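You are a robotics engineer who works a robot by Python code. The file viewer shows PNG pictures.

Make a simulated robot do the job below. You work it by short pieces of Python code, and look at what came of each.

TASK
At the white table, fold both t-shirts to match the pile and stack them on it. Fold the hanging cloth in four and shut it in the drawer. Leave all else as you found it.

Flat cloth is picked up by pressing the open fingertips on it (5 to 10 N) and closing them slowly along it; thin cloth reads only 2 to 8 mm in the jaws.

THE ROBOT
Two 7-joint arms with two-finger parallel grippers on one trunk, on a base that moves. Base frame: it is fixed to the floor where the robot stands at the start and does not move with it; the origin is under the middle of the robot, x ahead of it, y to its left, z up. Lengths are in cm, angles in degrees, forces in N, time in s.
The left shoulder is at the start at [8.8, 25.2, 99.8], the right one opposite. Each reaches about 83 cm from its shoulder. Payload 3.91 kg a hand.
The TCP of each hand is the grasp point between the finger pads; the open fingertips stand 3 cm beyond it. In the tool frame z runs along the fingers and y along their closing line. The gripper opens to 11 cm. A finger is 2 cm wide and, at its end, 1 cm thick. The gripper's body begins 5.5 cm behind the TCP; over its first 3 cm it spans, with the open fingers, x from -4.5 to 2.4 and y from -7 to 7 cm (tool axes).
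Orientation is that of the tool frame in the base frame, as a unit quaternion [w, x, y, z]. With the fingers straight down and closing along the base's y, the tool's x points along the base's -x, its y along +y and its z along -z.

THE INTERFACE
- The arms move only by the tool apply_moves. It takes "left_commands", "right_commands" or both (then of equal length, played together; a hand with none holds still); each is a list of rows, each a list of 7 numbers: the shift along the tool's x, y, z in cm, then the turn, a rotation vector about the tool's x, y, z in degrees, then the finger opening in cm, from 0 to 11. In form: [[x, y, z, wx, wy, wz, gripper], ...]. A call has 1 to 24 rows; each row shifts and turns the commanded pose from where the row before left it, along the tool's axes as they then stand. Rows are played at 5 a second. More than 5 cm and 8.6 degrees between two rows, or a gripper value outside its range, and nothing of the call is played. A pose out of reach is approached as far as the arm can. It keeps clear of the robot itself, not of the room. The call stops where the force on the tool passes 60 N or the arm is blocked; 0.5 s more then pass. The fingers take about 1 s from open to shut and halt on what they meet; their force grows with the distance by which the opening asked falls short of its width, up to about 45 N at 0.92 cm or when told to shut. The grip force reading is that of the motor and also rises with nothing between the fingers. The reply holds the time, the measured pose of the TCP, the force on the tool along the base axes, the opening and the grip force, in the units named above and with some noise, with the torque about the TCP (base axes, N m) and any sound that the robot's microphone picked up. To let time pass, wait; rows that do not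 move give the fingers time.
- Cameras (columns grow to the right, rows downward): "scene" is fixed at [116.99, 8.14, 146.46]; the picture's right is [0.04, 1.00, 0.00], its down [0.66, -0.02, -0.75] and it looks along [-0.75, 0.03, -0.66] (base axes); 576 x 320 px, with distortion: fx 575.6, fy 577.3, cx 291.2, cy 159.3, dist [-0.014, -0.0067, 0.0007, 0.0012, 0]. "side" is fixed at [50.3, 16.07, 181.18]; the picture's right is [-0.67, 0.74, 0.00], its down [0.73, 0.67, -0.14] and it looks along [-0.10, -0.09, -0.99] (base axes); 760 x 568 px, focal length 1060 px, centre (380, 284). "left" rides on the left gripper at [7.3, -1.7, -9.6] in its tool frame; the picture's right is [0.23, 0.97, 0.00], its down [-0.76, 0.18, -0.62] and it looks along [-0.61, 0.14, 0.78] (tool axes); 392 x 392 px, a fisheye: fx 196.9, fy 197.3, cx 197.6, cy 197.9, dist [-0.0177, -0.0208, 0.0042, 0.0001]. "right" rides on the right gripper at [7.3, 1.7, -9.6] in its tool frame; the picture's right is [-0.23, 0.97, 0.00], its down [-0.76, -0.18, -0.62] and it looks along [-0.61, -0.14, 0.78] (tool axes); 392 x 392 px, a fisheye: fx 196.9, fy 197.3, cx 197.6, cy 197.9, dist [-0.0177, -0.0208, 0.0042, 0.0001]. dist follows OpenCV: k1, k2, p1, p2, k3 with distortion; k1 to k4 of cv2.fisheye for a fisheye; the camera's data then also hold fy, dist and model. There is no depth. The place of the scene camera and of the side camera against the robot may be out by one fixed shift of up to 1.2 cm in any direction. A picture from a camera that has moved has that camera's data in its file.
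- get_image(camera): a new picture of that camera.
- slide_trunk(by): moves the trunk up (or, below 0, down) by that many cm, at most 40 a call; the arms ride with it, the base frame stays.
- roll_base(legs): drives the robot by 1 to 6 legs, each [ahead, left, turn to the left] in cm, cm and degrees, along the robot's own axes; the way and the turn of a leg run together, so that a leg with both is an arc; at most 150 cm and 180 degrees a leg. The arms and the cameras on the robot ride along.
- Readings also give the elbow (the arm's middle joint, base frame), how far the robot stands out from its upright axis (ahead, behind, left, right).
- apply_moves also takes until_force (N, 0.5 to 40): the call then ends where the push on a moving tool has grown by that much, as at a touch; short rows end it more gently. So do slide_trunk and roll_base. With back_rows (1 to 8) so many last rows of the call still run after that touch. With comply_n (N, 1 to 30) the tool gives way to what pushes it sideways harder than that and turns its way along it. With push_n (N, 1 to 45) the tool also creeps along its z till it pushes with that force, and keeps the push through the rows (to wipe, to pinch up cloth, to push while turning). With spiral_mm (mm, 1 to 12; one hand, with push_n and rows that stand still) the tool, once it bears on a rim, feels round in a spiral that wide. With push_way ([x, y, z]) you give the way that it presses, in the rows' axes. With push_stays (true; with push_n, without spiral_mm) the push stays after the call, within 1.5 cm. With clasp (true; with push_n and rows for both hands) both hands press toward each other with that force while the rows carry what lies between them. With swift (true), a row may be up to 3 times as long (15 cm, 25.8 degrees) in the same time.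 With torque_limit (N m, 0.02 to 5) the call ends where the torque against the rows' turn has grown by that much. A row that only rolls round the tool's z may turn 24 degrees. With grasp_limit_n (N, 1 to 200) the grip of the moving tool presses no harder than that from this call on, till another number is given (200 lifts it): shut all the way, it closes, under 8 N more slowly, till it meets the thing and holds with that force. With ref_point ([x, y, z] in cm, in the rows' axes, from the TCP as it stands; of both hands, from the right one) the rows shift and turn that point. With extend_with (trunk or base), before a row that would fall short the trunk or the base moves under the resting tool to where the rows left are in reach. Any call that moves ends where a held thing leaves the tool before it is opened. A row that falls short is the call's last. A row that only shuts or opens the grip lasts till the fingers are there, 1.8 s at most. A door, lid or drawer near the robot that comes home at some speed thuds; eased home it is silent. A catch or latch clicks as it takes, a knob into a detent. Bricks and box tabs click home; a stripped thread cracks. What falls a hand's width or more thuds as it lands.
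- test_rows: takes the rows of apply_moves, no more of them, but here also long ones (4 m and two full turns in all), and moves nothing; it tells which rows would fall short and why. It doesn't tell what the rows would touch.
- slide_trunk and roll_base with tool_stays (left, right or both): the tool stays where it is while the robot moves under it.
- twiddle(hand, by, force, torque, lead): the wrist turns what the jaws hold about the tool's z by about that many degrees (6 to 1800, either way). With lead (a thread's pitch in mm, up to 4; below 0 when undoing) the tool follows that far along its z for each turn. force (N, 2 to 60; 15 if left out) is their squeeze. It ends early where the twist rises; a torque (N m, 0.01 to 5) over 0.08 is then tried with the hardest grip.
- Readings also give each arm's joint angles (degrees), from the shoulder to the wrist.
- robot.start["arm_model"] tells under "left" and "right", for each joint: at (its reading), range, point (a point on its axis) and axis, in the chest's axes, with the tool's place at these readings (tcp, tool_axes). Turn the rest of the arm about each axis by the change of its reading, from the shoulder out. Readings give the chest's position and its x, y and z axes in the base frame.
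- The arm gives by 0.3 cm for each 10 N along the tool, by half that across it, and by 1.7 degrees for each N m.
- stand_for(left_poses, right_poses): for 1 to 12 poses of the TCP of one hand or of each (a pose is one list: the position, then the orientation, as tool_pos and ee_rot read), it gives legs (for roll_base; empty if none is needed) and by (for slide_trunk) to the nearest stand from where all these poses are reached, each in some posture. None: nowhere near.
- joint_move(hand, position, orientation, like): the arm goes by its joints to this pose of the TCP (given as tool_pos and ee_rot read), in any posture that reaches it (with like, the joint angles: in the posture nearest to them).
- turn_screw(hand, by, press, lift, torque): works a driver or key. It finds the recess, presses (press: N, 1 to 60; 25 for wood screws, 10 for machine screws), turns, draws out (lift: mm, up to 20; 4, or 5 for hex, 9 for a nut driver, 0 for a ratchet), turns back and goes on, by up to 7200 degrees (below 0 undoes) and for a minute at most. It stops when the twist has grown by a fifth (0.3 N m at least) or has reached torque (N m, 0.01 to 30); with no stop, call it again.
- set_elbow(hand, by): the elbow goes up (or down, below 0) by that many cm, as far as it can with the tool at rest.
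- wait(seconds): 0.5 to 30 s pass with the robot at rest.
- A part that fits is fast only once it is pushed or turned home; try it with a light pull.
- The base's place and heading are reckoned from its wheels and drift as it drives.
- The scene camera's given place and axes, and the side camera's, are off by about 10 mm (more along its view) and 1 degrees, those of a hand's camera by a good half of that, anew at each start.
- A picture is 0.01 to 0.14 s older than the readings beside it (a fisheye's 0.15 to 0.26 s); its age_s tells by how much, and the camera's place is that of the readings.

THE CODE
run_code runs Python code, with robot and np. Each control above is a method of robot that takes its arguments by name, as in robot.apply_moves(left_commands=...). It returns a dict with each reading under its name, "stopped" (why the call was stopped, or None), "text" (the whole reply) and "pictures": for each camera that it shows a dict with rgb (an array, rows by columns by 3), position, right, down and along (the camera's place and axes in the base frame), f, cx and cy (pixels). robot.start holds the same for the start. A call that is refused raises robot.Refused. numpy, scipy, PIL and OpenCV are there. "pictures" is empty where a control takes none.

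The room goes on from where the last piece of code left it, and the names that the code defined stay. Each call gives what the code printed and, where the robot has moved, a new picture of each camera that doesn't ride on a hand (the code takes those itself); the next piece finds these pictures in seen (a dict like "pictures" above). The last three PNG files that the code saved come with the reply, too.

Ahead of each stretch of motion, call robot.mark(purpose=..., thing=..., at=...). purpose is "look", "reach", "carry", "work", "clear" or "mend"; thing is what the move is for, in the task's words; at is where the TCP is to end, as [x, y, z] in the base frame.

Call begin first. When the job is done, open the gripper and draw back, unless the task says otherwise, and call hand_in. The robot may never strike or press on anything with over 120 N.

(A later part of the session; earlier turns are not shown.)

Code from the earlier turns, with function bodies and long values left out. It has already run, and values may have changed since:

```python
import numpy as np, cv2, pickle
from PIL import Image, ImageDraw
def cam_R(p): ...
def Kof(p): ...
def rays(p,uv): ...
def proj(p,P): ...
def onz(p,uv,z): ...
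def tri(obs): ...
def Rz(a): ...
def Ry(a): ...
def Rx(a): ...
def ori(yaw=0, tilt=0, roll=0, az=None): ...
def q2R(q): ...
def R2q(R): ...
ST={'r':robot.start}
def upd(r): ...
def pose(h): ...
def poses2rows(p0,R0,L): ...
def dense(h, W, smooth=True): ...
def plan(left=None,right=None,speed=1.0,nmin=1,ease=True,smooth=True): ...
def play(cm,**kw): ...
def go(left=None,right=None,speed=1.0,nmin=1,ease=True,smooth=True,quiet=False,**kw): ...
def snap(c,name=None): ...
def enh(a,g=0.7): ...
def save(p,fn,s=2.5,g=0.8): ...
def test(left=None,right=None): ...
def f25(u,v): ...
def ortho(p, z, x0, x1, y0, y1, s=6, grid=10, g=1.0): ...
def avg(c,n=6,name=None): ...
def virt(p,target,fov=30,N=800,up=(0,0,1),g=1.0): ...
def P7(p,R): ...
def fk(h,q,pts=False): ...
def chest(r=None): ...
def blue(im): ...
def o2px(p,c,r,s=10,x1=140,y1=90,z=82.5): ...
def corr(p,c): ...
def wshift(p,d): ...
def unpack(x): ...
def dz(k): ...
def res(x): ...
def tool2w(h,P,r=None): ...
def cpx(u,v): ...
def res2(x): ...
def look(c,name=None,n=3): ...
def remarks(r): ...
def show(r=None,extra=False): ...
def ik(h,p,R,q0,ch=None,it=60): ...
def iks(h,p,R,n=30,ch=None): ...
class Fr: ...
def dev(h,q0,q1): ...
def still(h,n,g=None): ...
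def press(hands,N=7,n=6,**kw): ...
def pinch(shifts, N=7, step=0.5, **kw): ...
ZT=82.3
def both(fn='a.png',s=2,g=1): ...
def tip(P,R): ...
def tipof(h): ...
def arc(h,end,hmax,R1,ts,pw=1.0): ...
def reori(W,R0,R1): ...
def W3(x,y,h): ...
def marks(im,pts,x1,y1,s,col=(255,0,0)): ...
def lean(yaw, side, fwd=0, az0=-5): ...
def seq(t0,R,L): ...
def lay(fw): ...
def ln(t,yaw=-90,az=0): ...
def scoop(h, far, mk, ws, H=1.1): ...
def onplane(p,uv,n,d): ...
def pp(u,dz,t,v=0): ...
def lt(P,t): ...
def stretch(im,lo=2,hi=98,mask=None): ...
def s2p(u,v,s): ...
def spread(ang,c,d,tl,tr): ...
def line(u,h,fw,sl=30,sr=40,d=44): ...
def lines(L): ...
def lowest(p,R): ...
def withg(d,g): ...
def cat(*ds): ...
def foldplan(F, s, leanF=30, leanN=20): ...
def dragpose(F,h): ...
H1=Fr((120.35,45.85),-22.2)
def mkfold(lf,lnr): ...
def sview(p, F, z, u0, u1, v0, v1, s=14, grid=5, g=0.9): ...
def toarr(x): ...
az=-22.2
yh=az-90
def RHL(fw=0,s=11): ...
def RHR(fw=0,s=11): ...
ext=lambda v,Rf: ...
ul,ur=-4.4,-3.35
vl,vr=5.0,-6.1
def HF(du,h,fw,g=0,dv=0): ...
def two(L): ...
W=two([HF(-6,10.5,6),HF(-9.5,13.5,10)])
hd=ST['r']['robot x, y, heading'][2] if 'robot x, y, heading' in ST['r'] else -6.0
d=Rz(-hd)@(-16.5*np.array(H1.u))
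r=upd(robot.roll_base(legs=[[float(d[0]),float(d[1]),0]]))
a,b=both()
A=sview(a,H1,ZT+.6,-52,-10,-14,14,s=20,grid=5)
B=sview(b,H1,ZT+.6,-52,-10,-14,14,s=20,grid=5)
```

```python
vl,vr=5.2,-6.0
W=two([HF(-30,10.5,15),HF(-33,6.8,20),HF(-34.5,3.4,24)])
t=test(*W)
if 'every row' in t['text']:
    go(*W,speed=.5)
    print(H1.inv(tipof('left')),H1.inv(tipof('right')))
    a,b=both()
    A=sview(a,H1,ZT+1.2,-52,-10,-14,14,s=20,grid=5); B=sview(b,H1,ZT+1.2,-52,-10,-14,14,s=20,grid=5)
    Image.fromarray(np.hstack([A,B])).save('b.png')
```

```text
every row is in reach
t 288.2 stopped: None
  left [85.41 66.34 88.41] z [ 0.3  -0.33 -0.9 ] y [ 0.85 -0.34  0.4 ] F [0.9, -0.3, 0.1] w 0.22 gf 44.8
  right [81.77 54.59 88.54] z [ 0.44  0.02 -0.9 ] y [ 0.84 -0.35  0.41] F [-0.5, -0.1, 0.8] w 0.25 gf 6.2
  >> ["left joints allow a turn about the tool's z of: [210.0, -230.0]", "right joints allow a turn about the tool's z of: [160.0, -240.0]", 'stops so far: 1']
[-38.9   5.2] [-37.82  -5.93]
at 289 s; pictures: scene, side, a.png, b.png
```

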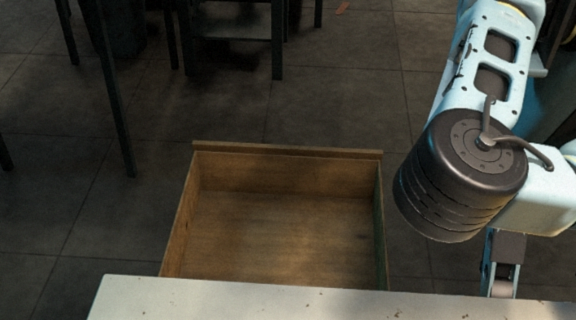

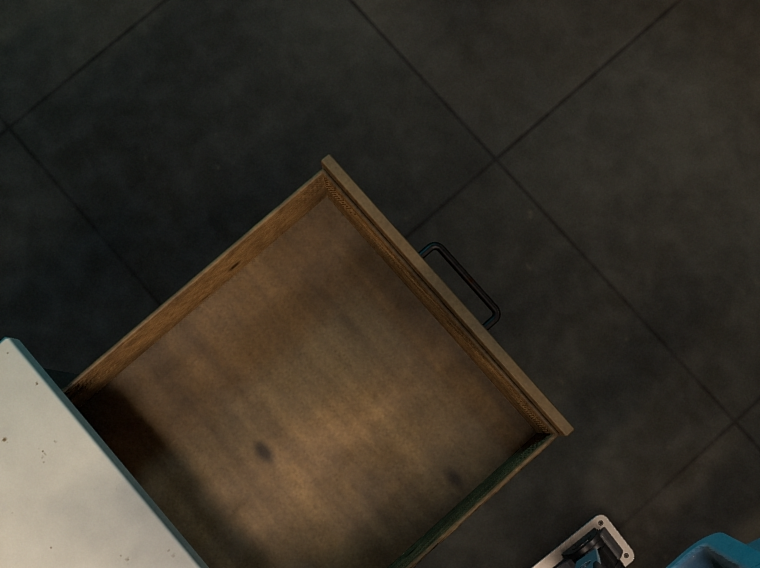

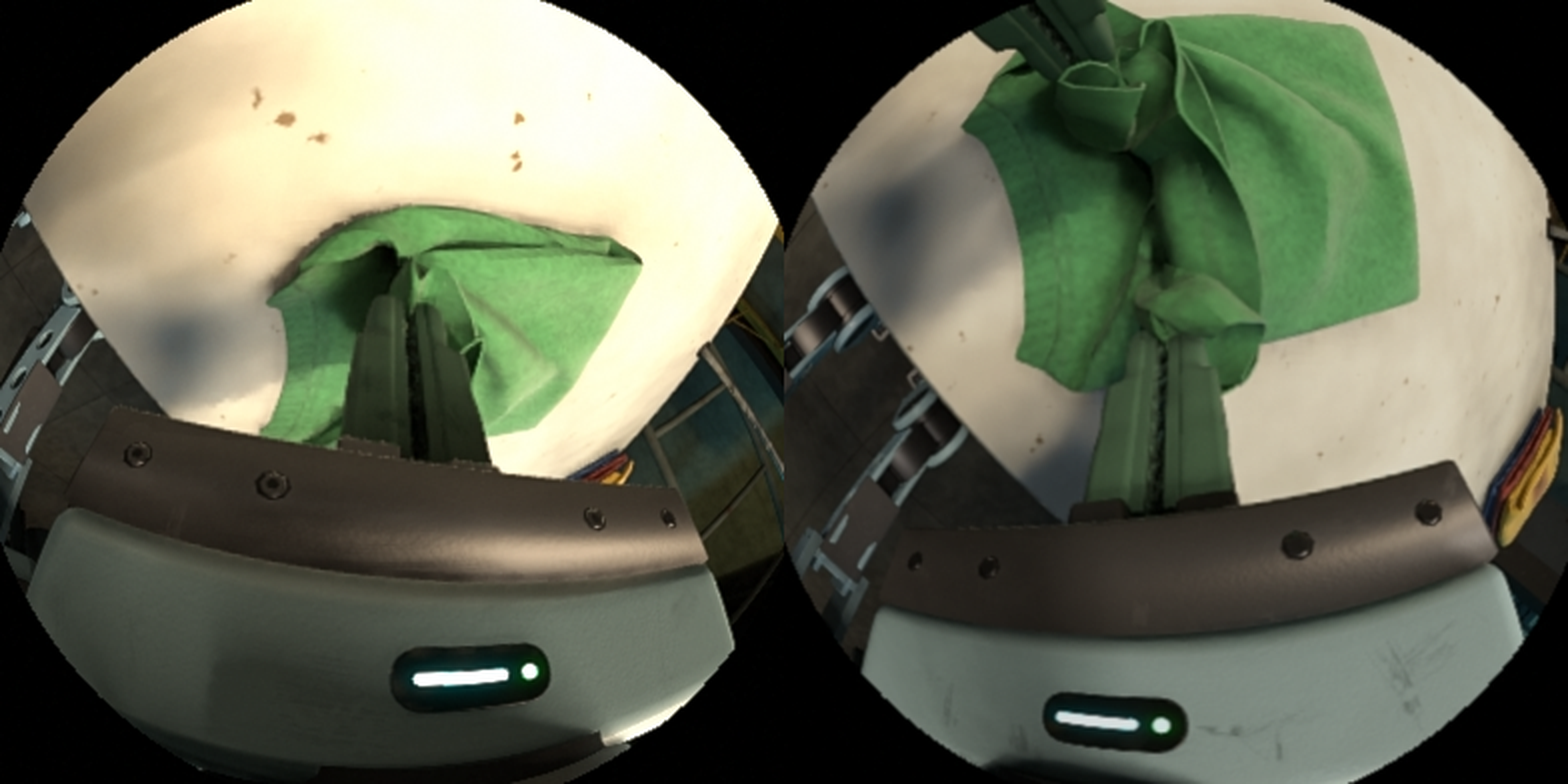

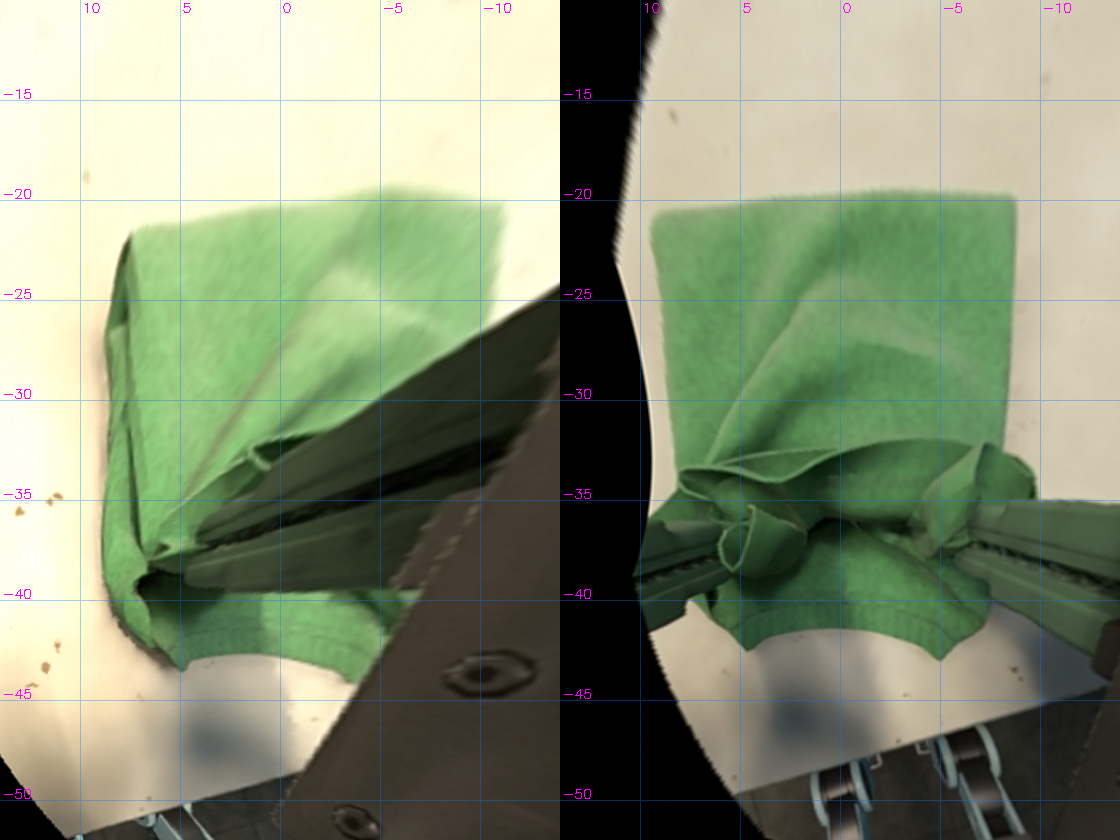

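```python
go(*two([HF(-36.7,3.1,24)]),nmin=2,quiet=True)
def HN(du,h,fw,w):
    # du,h: place of the near fingertip's inner face
    c=np.cos(np.radians(fw)); s=np.sin(np.radians(fw))
    return HF(du+w/2*c,h+w/2*s,fw,w)
robot.mark(purpose="clear",thing="green t-shirt (let go of hem, laying its edge over)",at=list(map(float,HF(-40,8,0)[1][0])))
W=two([HN(-36.9,3.3,22,2.5),HN(-37,3.6,14,5.6)])
go(*W,nmin=5,ease=False)
a,b=both()
```

```text
t 293.2 stopped: None
  left [86.15 66.11 89.51] z [ 0.14 -0.27 -0.95] y [ 0.9  -0.37  0.24] F [0.7, -0.2, 0.1] w 5.58 gf 0.0
  right [82.38 54.22 89.61] z [ 0.3   0.08 -0.95] y [ 0.9  -0.37  0.25] F [-0.3, -0.1, 0.4] w 5.64 gf 0.2
  >> ["left joints allow a turn about the tool's z of: [170.0, -210.0]", "right joints allow a turn about the tool's z of: [160.0, -240.0]", 'stops so far: 1']
at 293 s; pictures: scene, side, a.png
```

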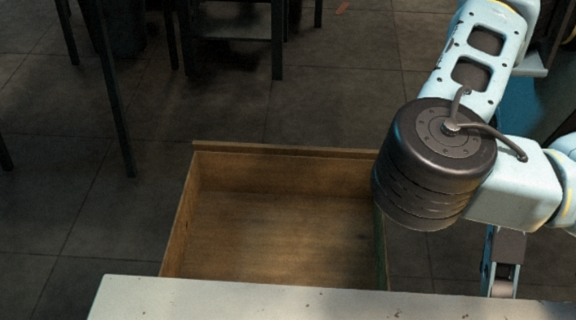

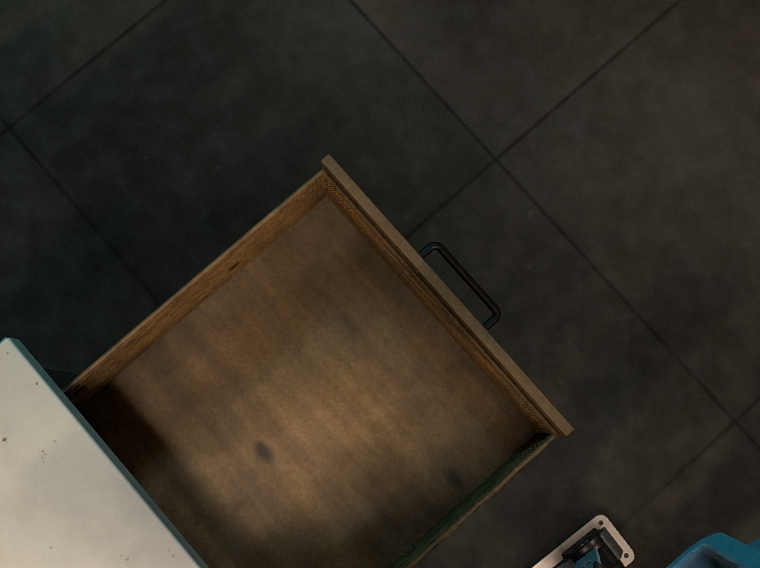

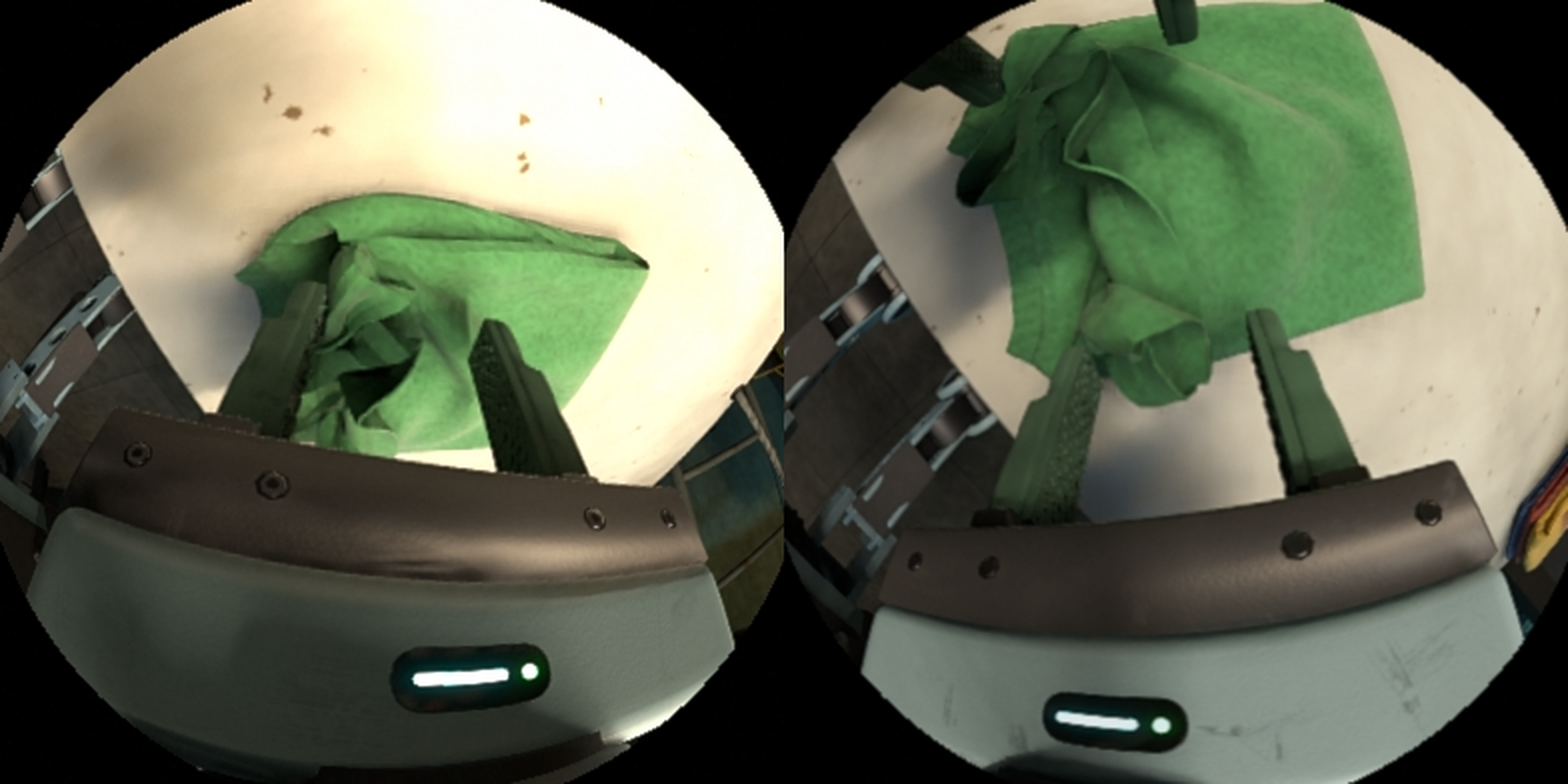

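```python
a=look('left','gL6',4); b=look('right','gR6',4)
A=sview(a,H1,ZT+3,-48,-18,-13,13,s=26,grid=2); B=sview(b,H1,ZT+3,-48,-18,-13,13,s=26,grid=2)
Image.fromarray(np.hstack([A,B])).save('b.png')
print(H1.inv(a['position']),a['position'][2]-ZT,H1.inv(b['position']),b['position'][2]-ZT)
```

```text
[-43.06  14.19] 14.596348680389696 [-38.63  -1.22] 17.68692556741253
at 293 s; pictures: b.png
```

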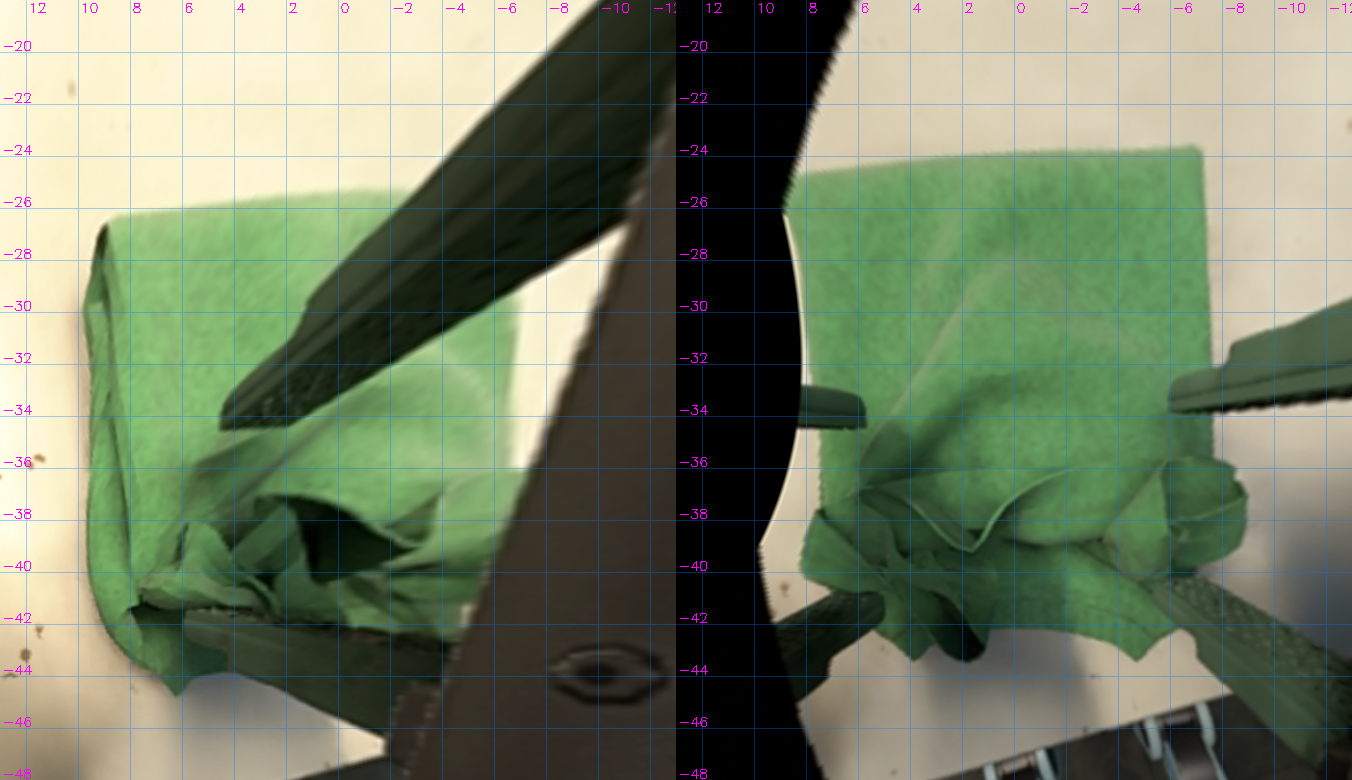

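```python
vl,vr=4.6,-6.0
def HFar(du,h,fw,w):
    c=np.cos(np.radians(fw)); s=np.sin(np.radians(fw))
    return HF(du-w/2*c,h-w/2*s,fw,w)
W1=two([HFar(-31.2,2.7,0,5.6),HFar(-35,2.6,-6,5),HFar(-39.5,2.6,-8,4.5),HFar(-41,5,-8,4.5)])
t=test(*W1)
if 'every row' in t['text']:
    go(*W1,speed=.35)
    a,b=both()
    A=sview(a,H1,ZT+2,-52,-18,-13,13,s=24,grid=2); B=sview(b,H1,ZT+2,-52,-18,-13,13,s=24,grid=2)
    Image.fromarray(np.hstack([A,B])).save('b.png')
```

```text
every row is in reach
t 296.5 stopped: None
  left [78.59 68.41 90.44] z [-0.19 -0.12 -0.97] y [ 0.92 -0.38 -0.14] F [1.1, -0.1, -0.3] w 4.68 gf 0.2
  right [75.1  57.17 90.76] z [-0.06  0.23 -0.97] y [ 0.92 -0.37 -0.14] F [0.4, -0.2, 0.0] w 4.53 gf 0.0
  >> ["left joints allow a turn about the tool's z of: [160.0, -180.0]", "right joints allow a turn about the tool's z of: [140.0, -200.0]", 'stops so far: 1']
at 297 s; pictures: scene, side, a.png, b.png
```

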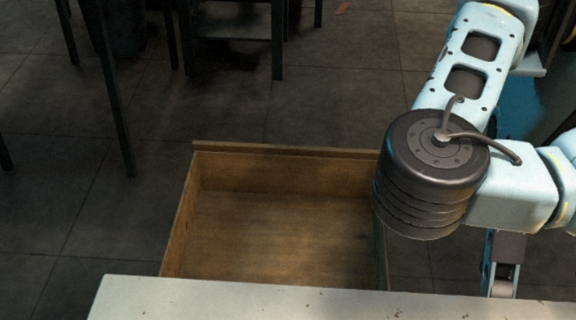

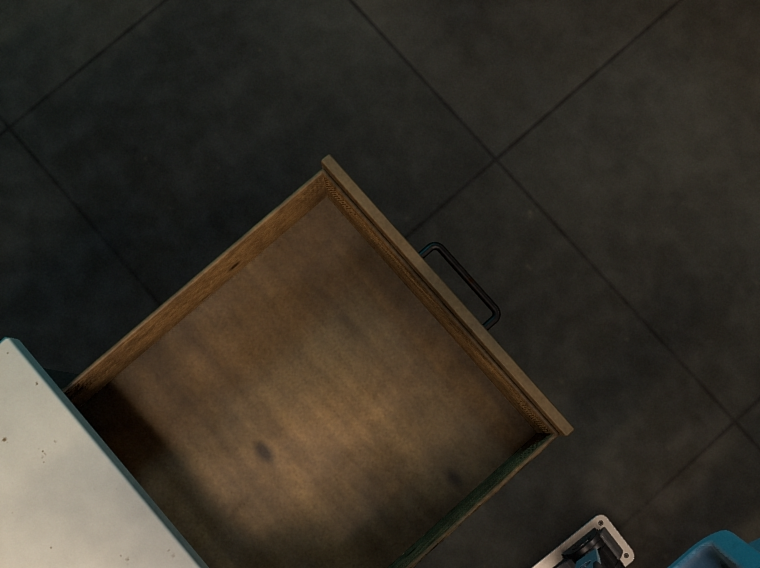

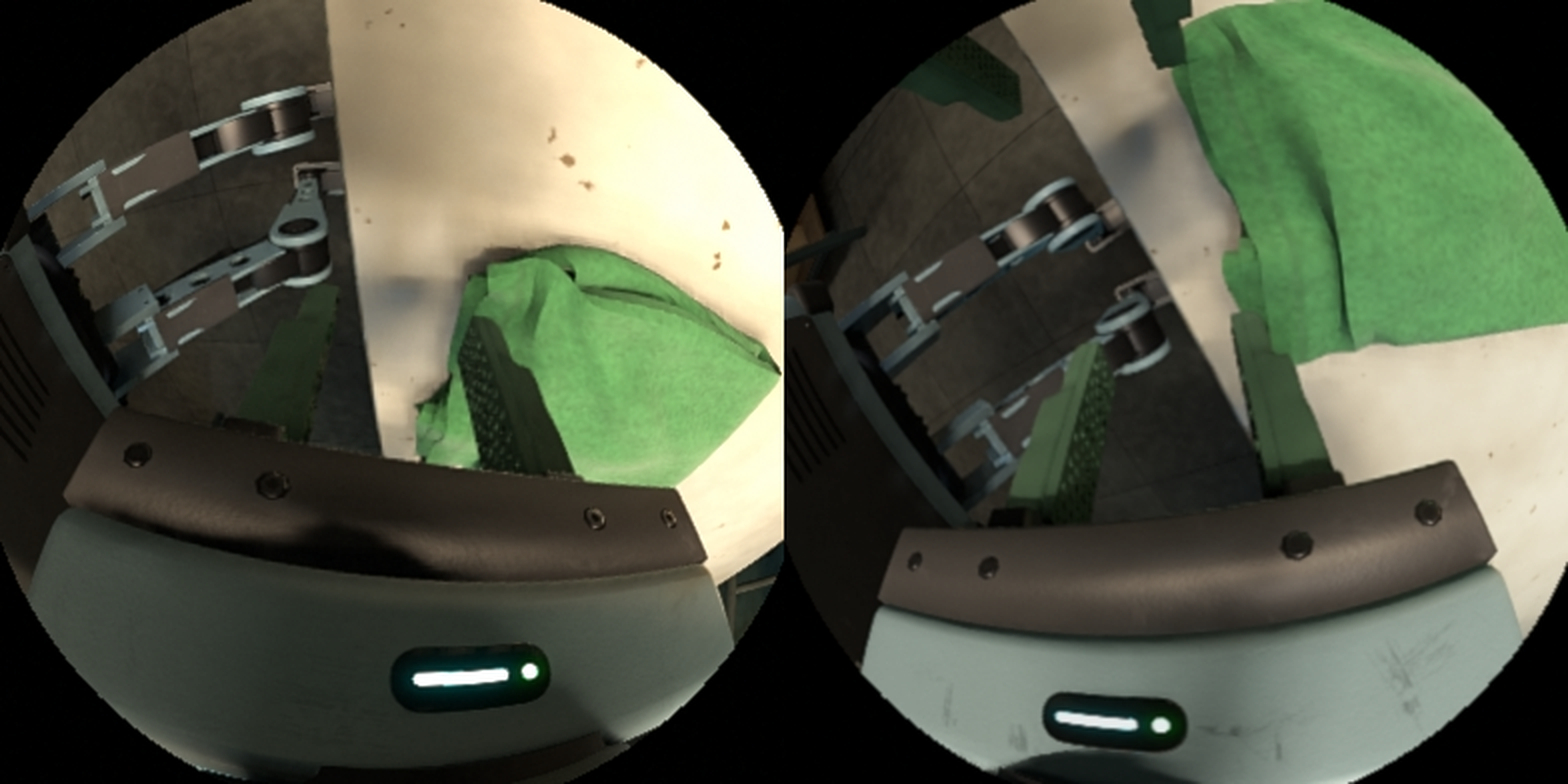

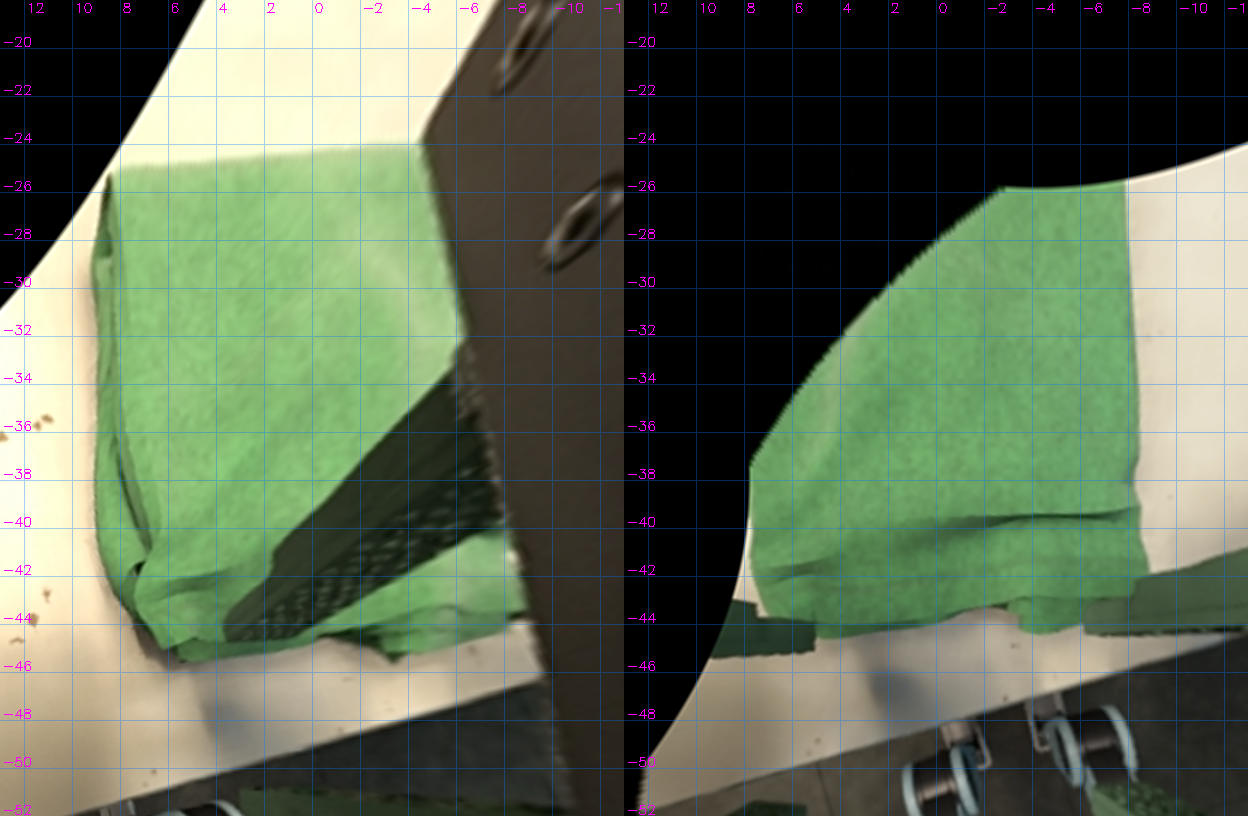

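```python
robot.mark(purpose="reach",thing="folded green t-shirt (fold edge)",at=list(map(float,H1(-25,0,4))))
RLv=lean(-100,-15,0,az); RRv=lean(yh,0,-8,az)
WL=[(tip(H1(-43,14,14),RLv),RLv,4.5),(tip(W3(85,84,17),RLv),RLv,4.5)]
WR=[(tip(H1(-43,-3,11),RRv),RRv,5),(tip(W3(81,63,14),RRv),RRv,5)]
t=test(WL,WR)
if 'every row' in t['text']:
    go(WL,WR,quiet=True)
    d=Rz(5.7)@np.array([60.5-45.38,50-64.33,0])
    r=upd(robot.roll_base(legs=[[float(d[0]),float(d[1]),0]])); show(r,True)
    a=look('left','gL7',4); b=look('right','gR7',4)
    A=sview(a,H1,ZT+1.2,-50,-18,-14,14,s=24,grid=2); B=sview(b,H1,ZT+1.2,-50,-18,-14,14,s=24,grid=2)
    Image.fromarray(np.hstack([A,B])).save('b.png'); both()
```

```text
every row is in reach
t 300.5 stopped: None
  left [100.18  70.44 102.19] z [-0.1  -0.24 -0.96] y [ 0.98 -0.17 -0.06] F [0.8, -0.3, -0.1] w 4.68 gf 0.0
     J [113.2, 66.1, -73.7, 127.9, 107.9, -90.2, -30.4] elb [88.09, 101.9, 114.1]
  right [96.24 48.59 99.25] z [-0.13  0.05 -0.99] y [ 0.92 -0.37 -0.14] F [0.4, 0.0, 0.0] w 5.02 gf 0.0
     J [120.7, 12.3, -87.4, 109.4, -77.6, 88.6, 23.7] elb [96.42, 16.8, 116.82]
  base [60.25, 50.03, -6.0] chest [64.76, 49.54, 115.03] trunk [-40.4, 11.0] out [46.0, 29.0, 61.0, 35.0]
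  >> ['stops so far: 1']
at 300 s; pictures: scene, side, b.png, a.png
```

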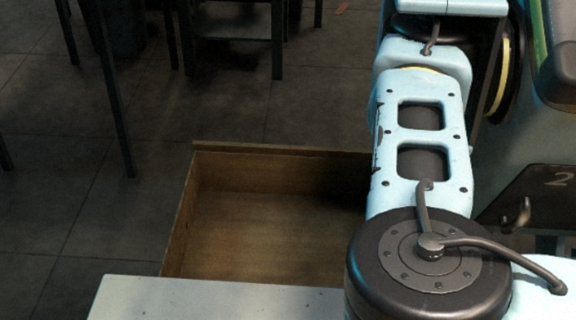

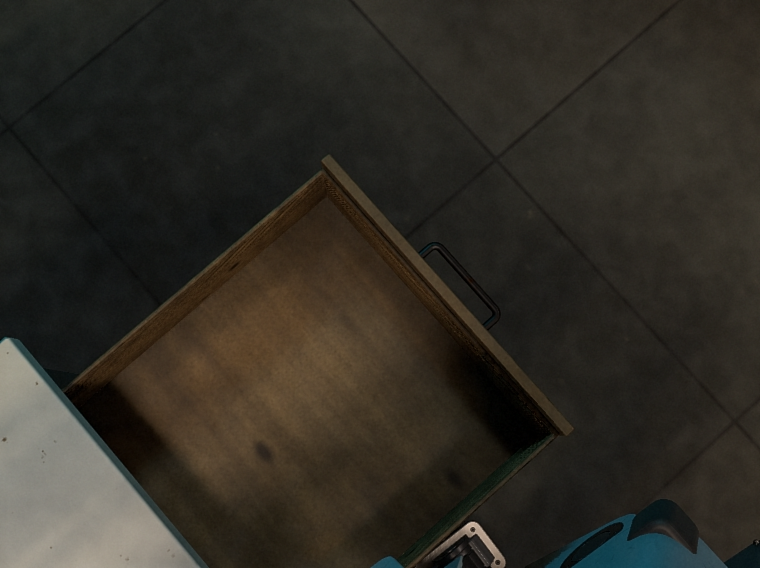

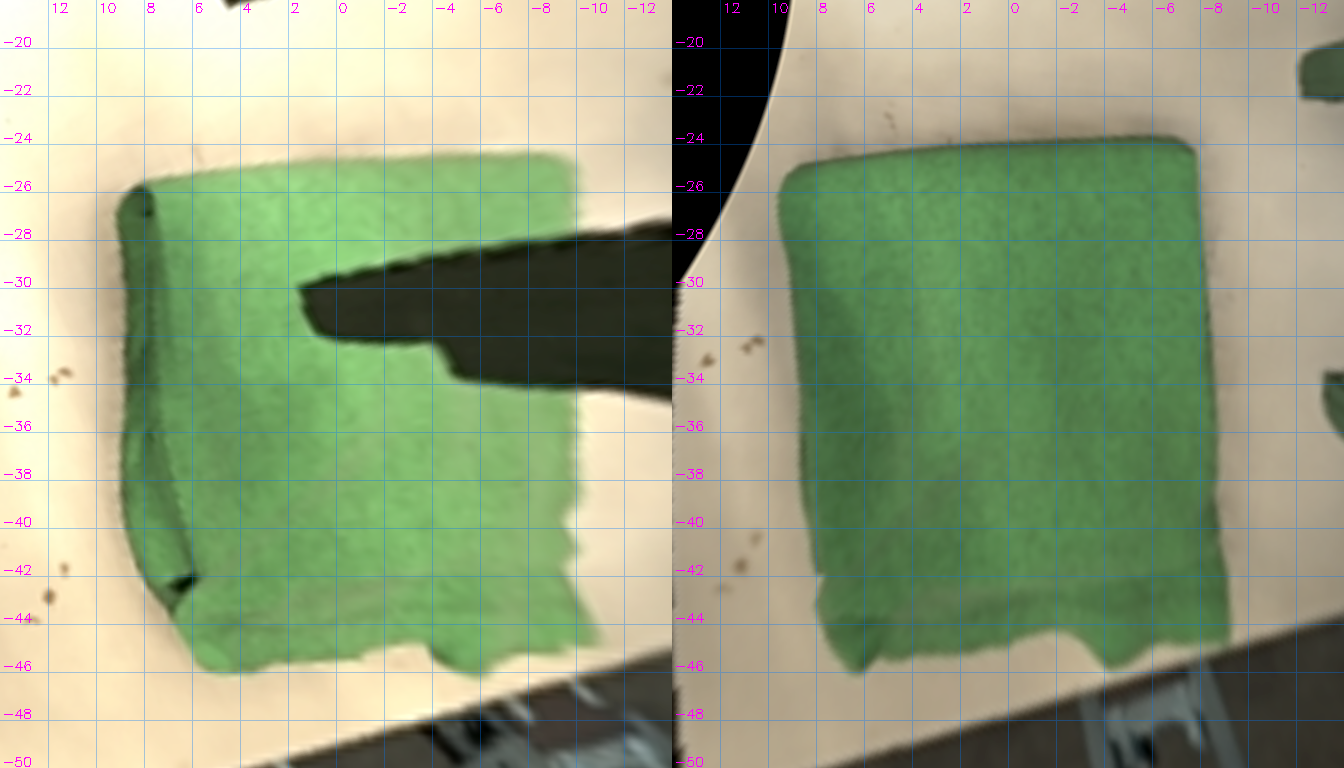

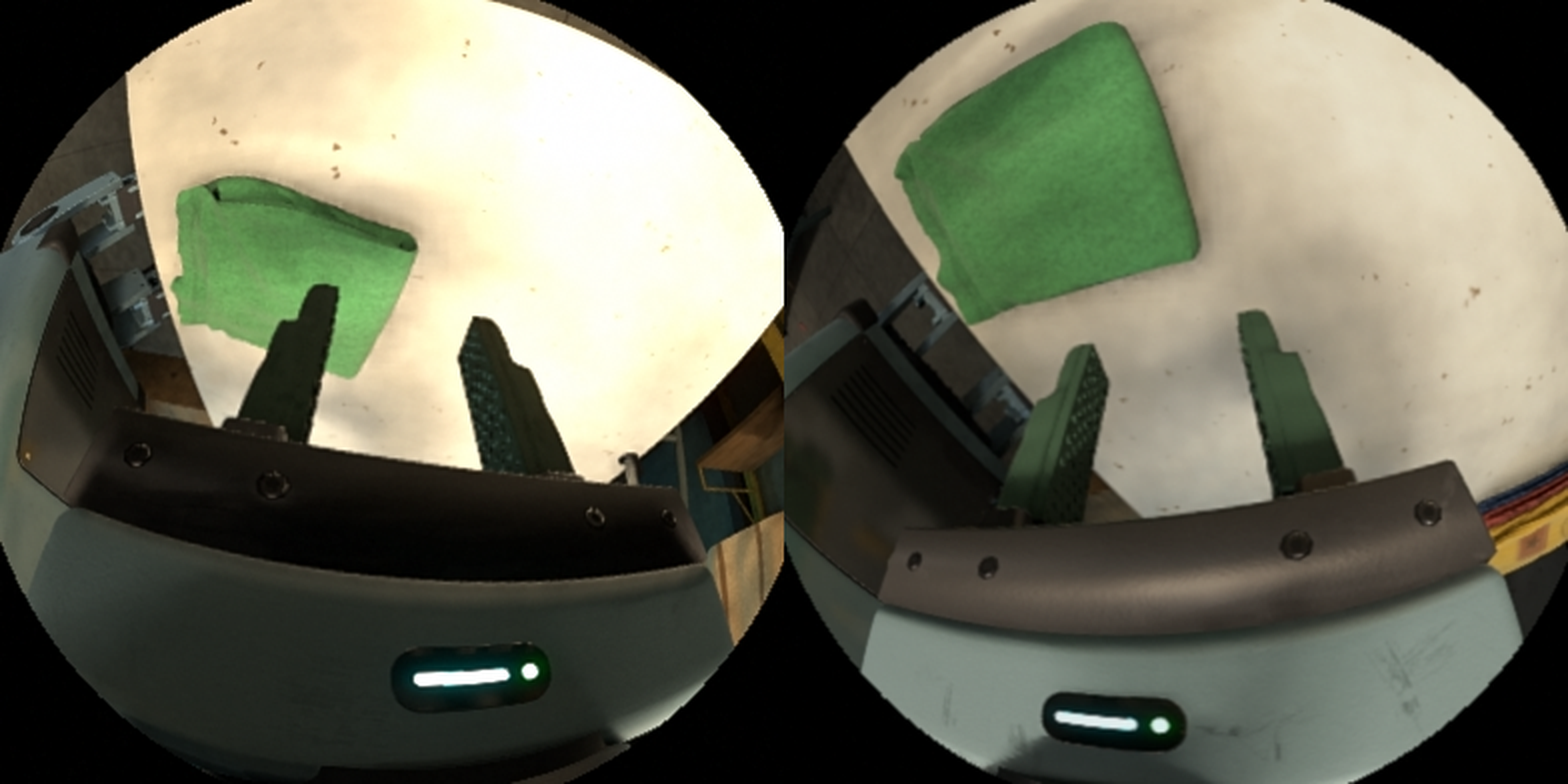

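```python
az2=-18.3; K=Fr(tuple(H1(-24.0,0.9,0)[:2]),az2)
mk=lambda t: ln(-t,az2-90,az2)
R0=mk(10)
WR=[(tip(K(-2.0,-1,8),R0),R0,5),(tip(K(-2.0,0,4.2),R0),R0,5)]
WL=[(tip(W3(101,74,17),RLv),RLv,4.5),(tip(W3(102,77,17),RLv),RLv,4.5)]
t=test(None,WR+[(tip(K(-2,0,.5),R0),R0,5),(tip(K(-4,0,.8),mk(33)),mk(33),0),(tip(K(-10,0,20),mk(0)),mk(0),0)])
if 'every row' in t['text']:
    go(None,WR)
    b=look('right','gR8',4)
    B=sview(b,K,ZT+1.0,-24,6,-13,13,s=26,grid=2); Image.fromarray(B).save('b.png'); both()
    print(K.inv(b['position']),b['position'][2]-ZT)
```

```text
every row is in reach
t 301.6 stopped: None
  left [100.17  70.46 102.21] z [-0.1  -0.24 -0.96] y [ 0.98 -0.17 -0.06] F [1.1, -0.2, -0.1] w 4.68 gf 0.1
  right [97.08 56.3  89.5 ] z [-0.17  0.05 -0.98] y [ 0.93 -0.31 -0.17] F [0.4, -0.1, -0.1] w 5.02 gf 0.1
  >> ["right joints allow a turn about the tool's z of: [160.0, -190.0]", 'stops so far: 1']
[2.3  7.29] 15.563626973332987
at 302 s; pictures: scene, side, b.png, a.png
```

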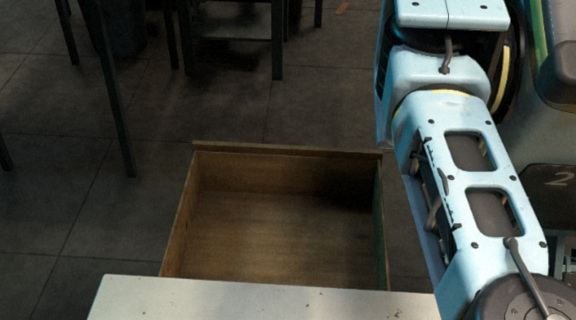

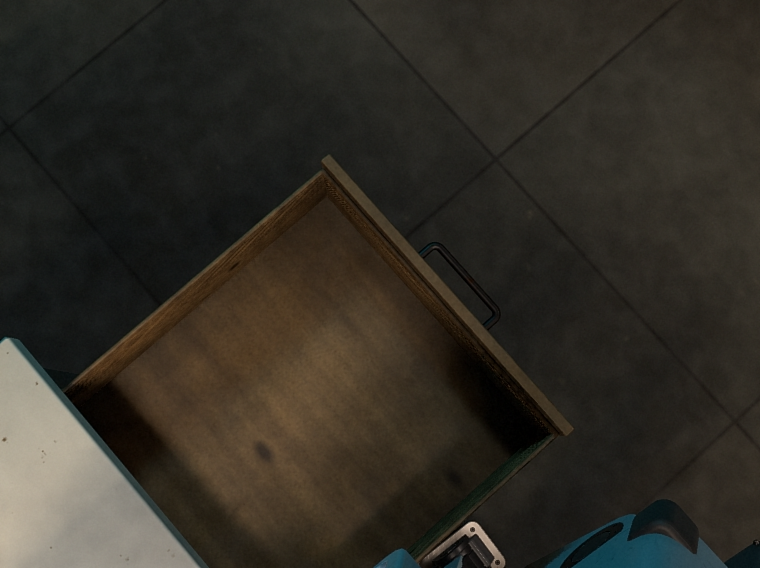

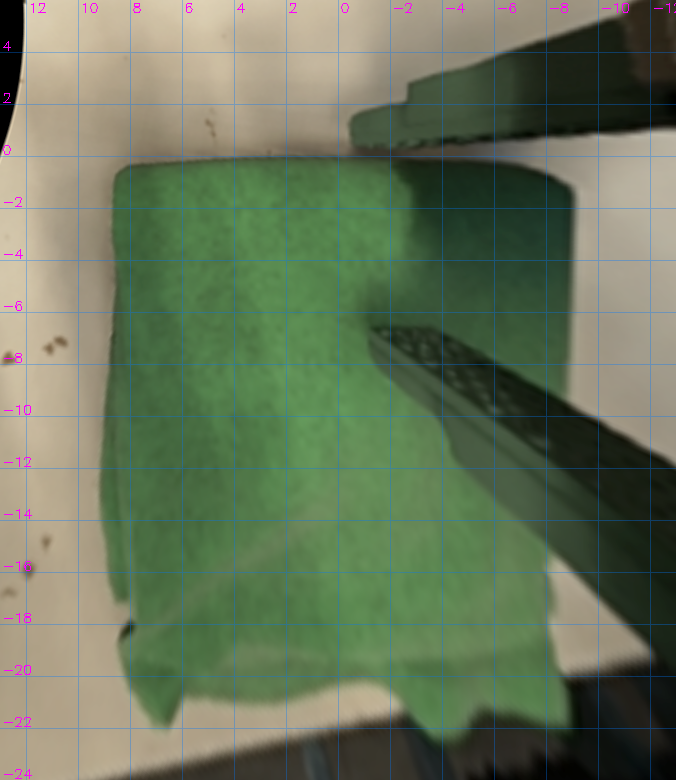

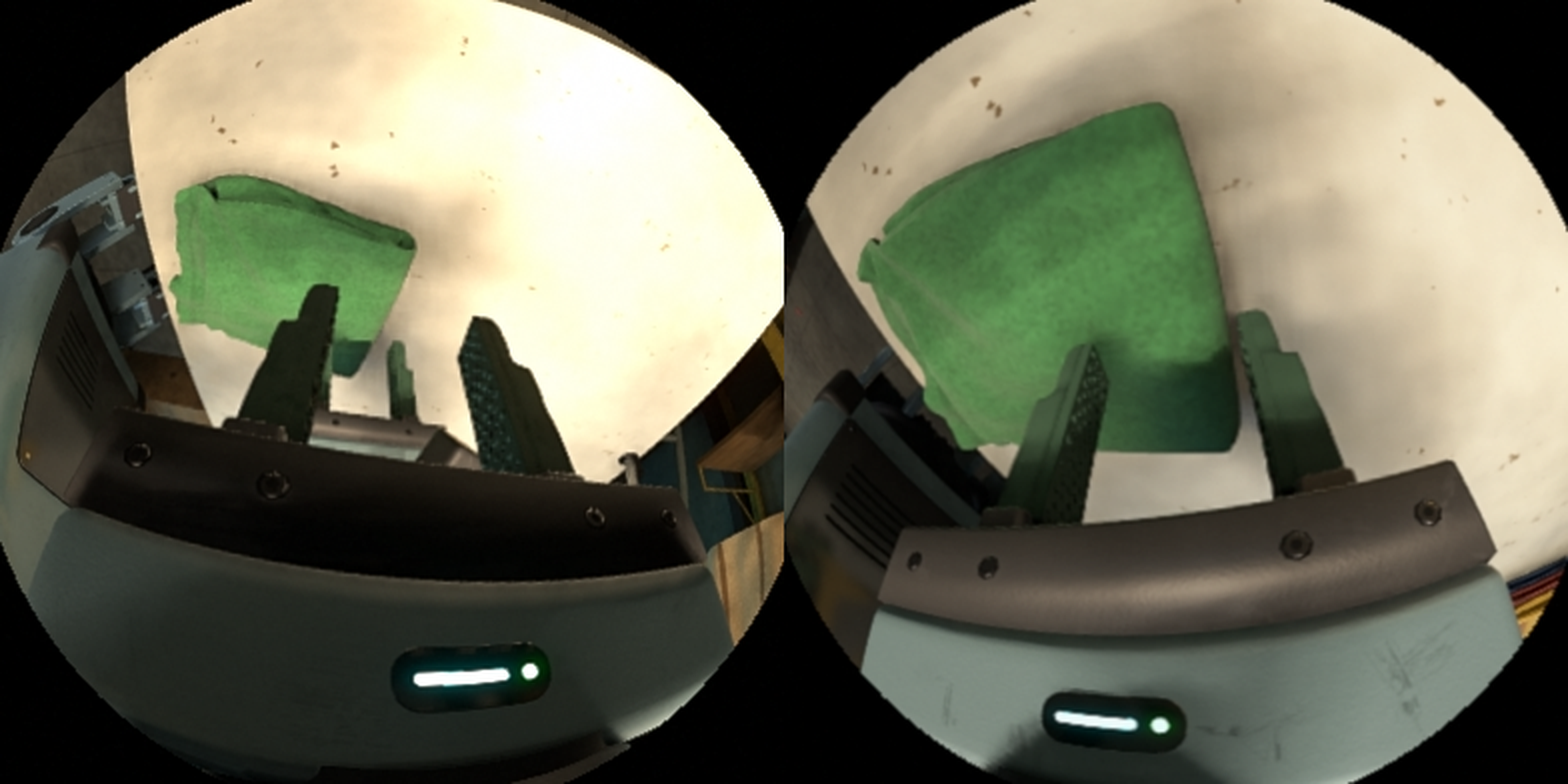

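```python
go(None,[(tip(K(-1.8,0,1.7),R0),R0,5)],nmin=3,speed=.4)
press(['right'],5,6,push_way=[float(x) for x in R0.T@np.array([0,0,-1.])])
p,R=pose('right'); T=tipof('right')
for s_ in(-1,1): q=T+s_*2.5*R[:,1]; print(s_,K.inv(q),q[2]-ZT)
both()
```

```text
t 302.6 stopped: None
  left [100.16  70.47 102.19] z [-0.1  -0.24 -0.96] y [ 0.98 -0.17 -0.06] F [0.7, -0.3, 0.0] w 4.68 gf 0.1
  right [97.25 56.13 86.97] z [-0.16  0.05 -0.99] y [ 0.94 -0.31 -0.17] F [0.2, 0.0, 0.3] w 5.02 gf 0.0
  >> ["right joints allow a turn about the tool's z of: [160.0, -180.0]", 'stops so far: 1']
t 304.3 stopped: None
  left [100.16  70.46 102.19] z [-0.1  -0.24 -0.96] y [ 0.98 -0.17 -0.06] F [1.0, -0.4, -0.3] w 4.68 gf 0.2
  right [97.23 56.07 85.94] z [-0.17  0.05 -0.98] y [ 0.94 -0.31 -0.17] F [0.5, -0.3, 1.4] w 5.02 gf 0.0
  >> ["right joints allow a turn about the tool's z of: [160.0, -180.0]", 'stops so far: 1']
-1 [-4.26 -0.1 ] 1.120080843251145
1 [ 0.66 -0.08] 0.251216000560305
at 305 s; pictures: scene, side, a.png
```

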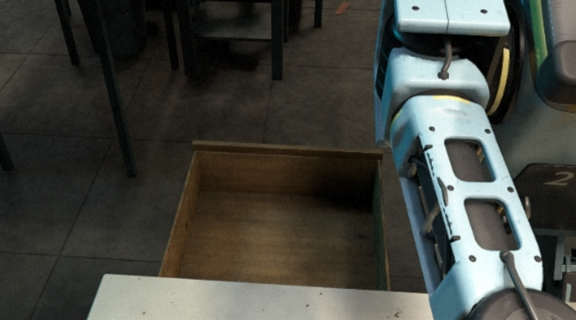

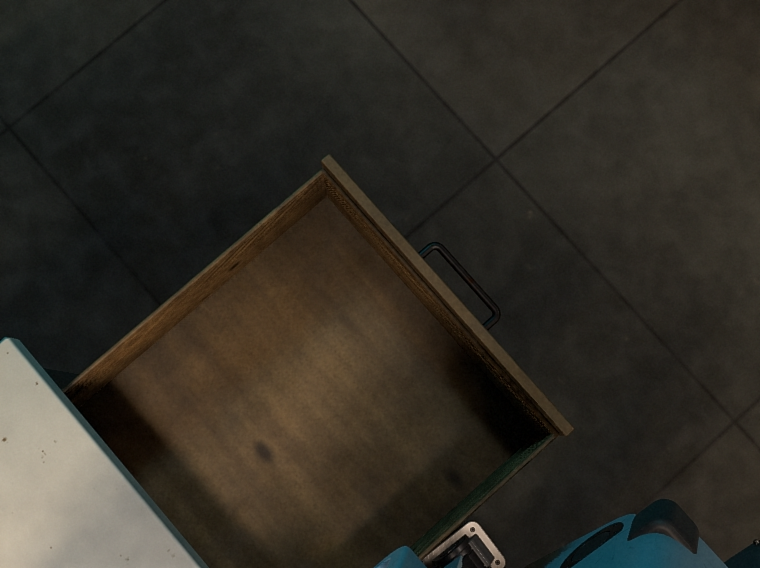

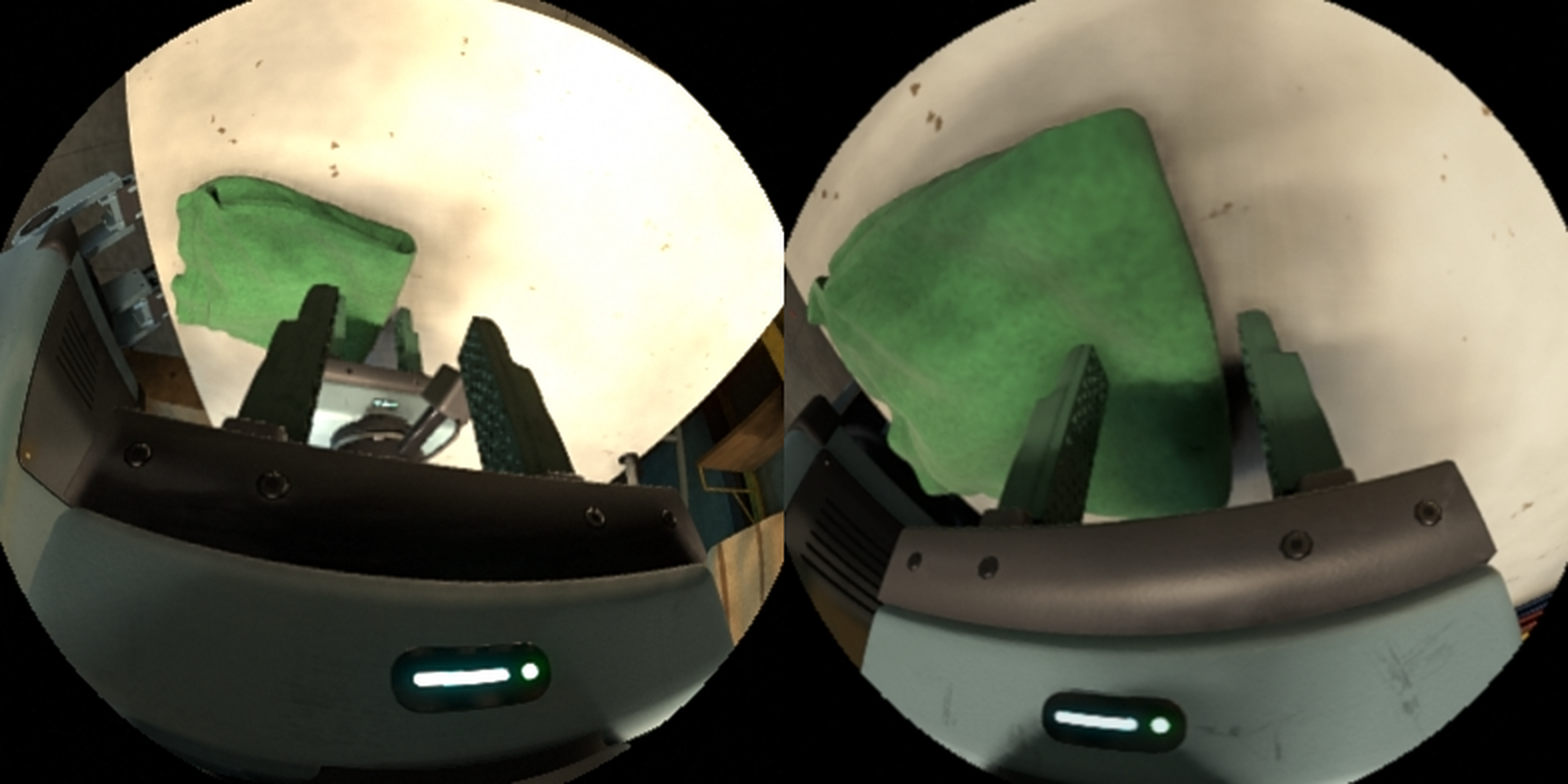

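```python
try: print('old far h',far[2]-ZT)
except Exception as e: print(e)
p,R=pose('right'); farp=tipof('right')-2.5*R[:,1]; farp[2]=ZT+1.05
robot.mark(purpose="reach",thing="folded green t-shirt (grip the fold edge)",at=list(map(float,K(-3,0,3))))
r=scoop('right',farp,mk,[4.6,4.1,3.6,3.1,2.6,2.2,1.8,1.4]); show(r)
both()
```

```text
name 'far' is not defined
t 313.0 stopped: None
  left [100.15  70.46 102.2 ] z [-0.1  -0.24 -0.96] y [ 0.98 -0.17 -0.06] F [1.1, -0.3, -0.3] w 4.68 gf 0.0
  right [96.48 56.31 85.59] z [-0.5   0.17 -0.85] y [ 0.81 -0.27 -0.53] F [0.9, -0.2, 2.2] w 0.71 gf 16.0
  >> ["right joints allow a turn about the tool's z of: [190.0, -170.0]", 'stops so far: 1']
at 313 s; pictures: scene, side, a.png
```

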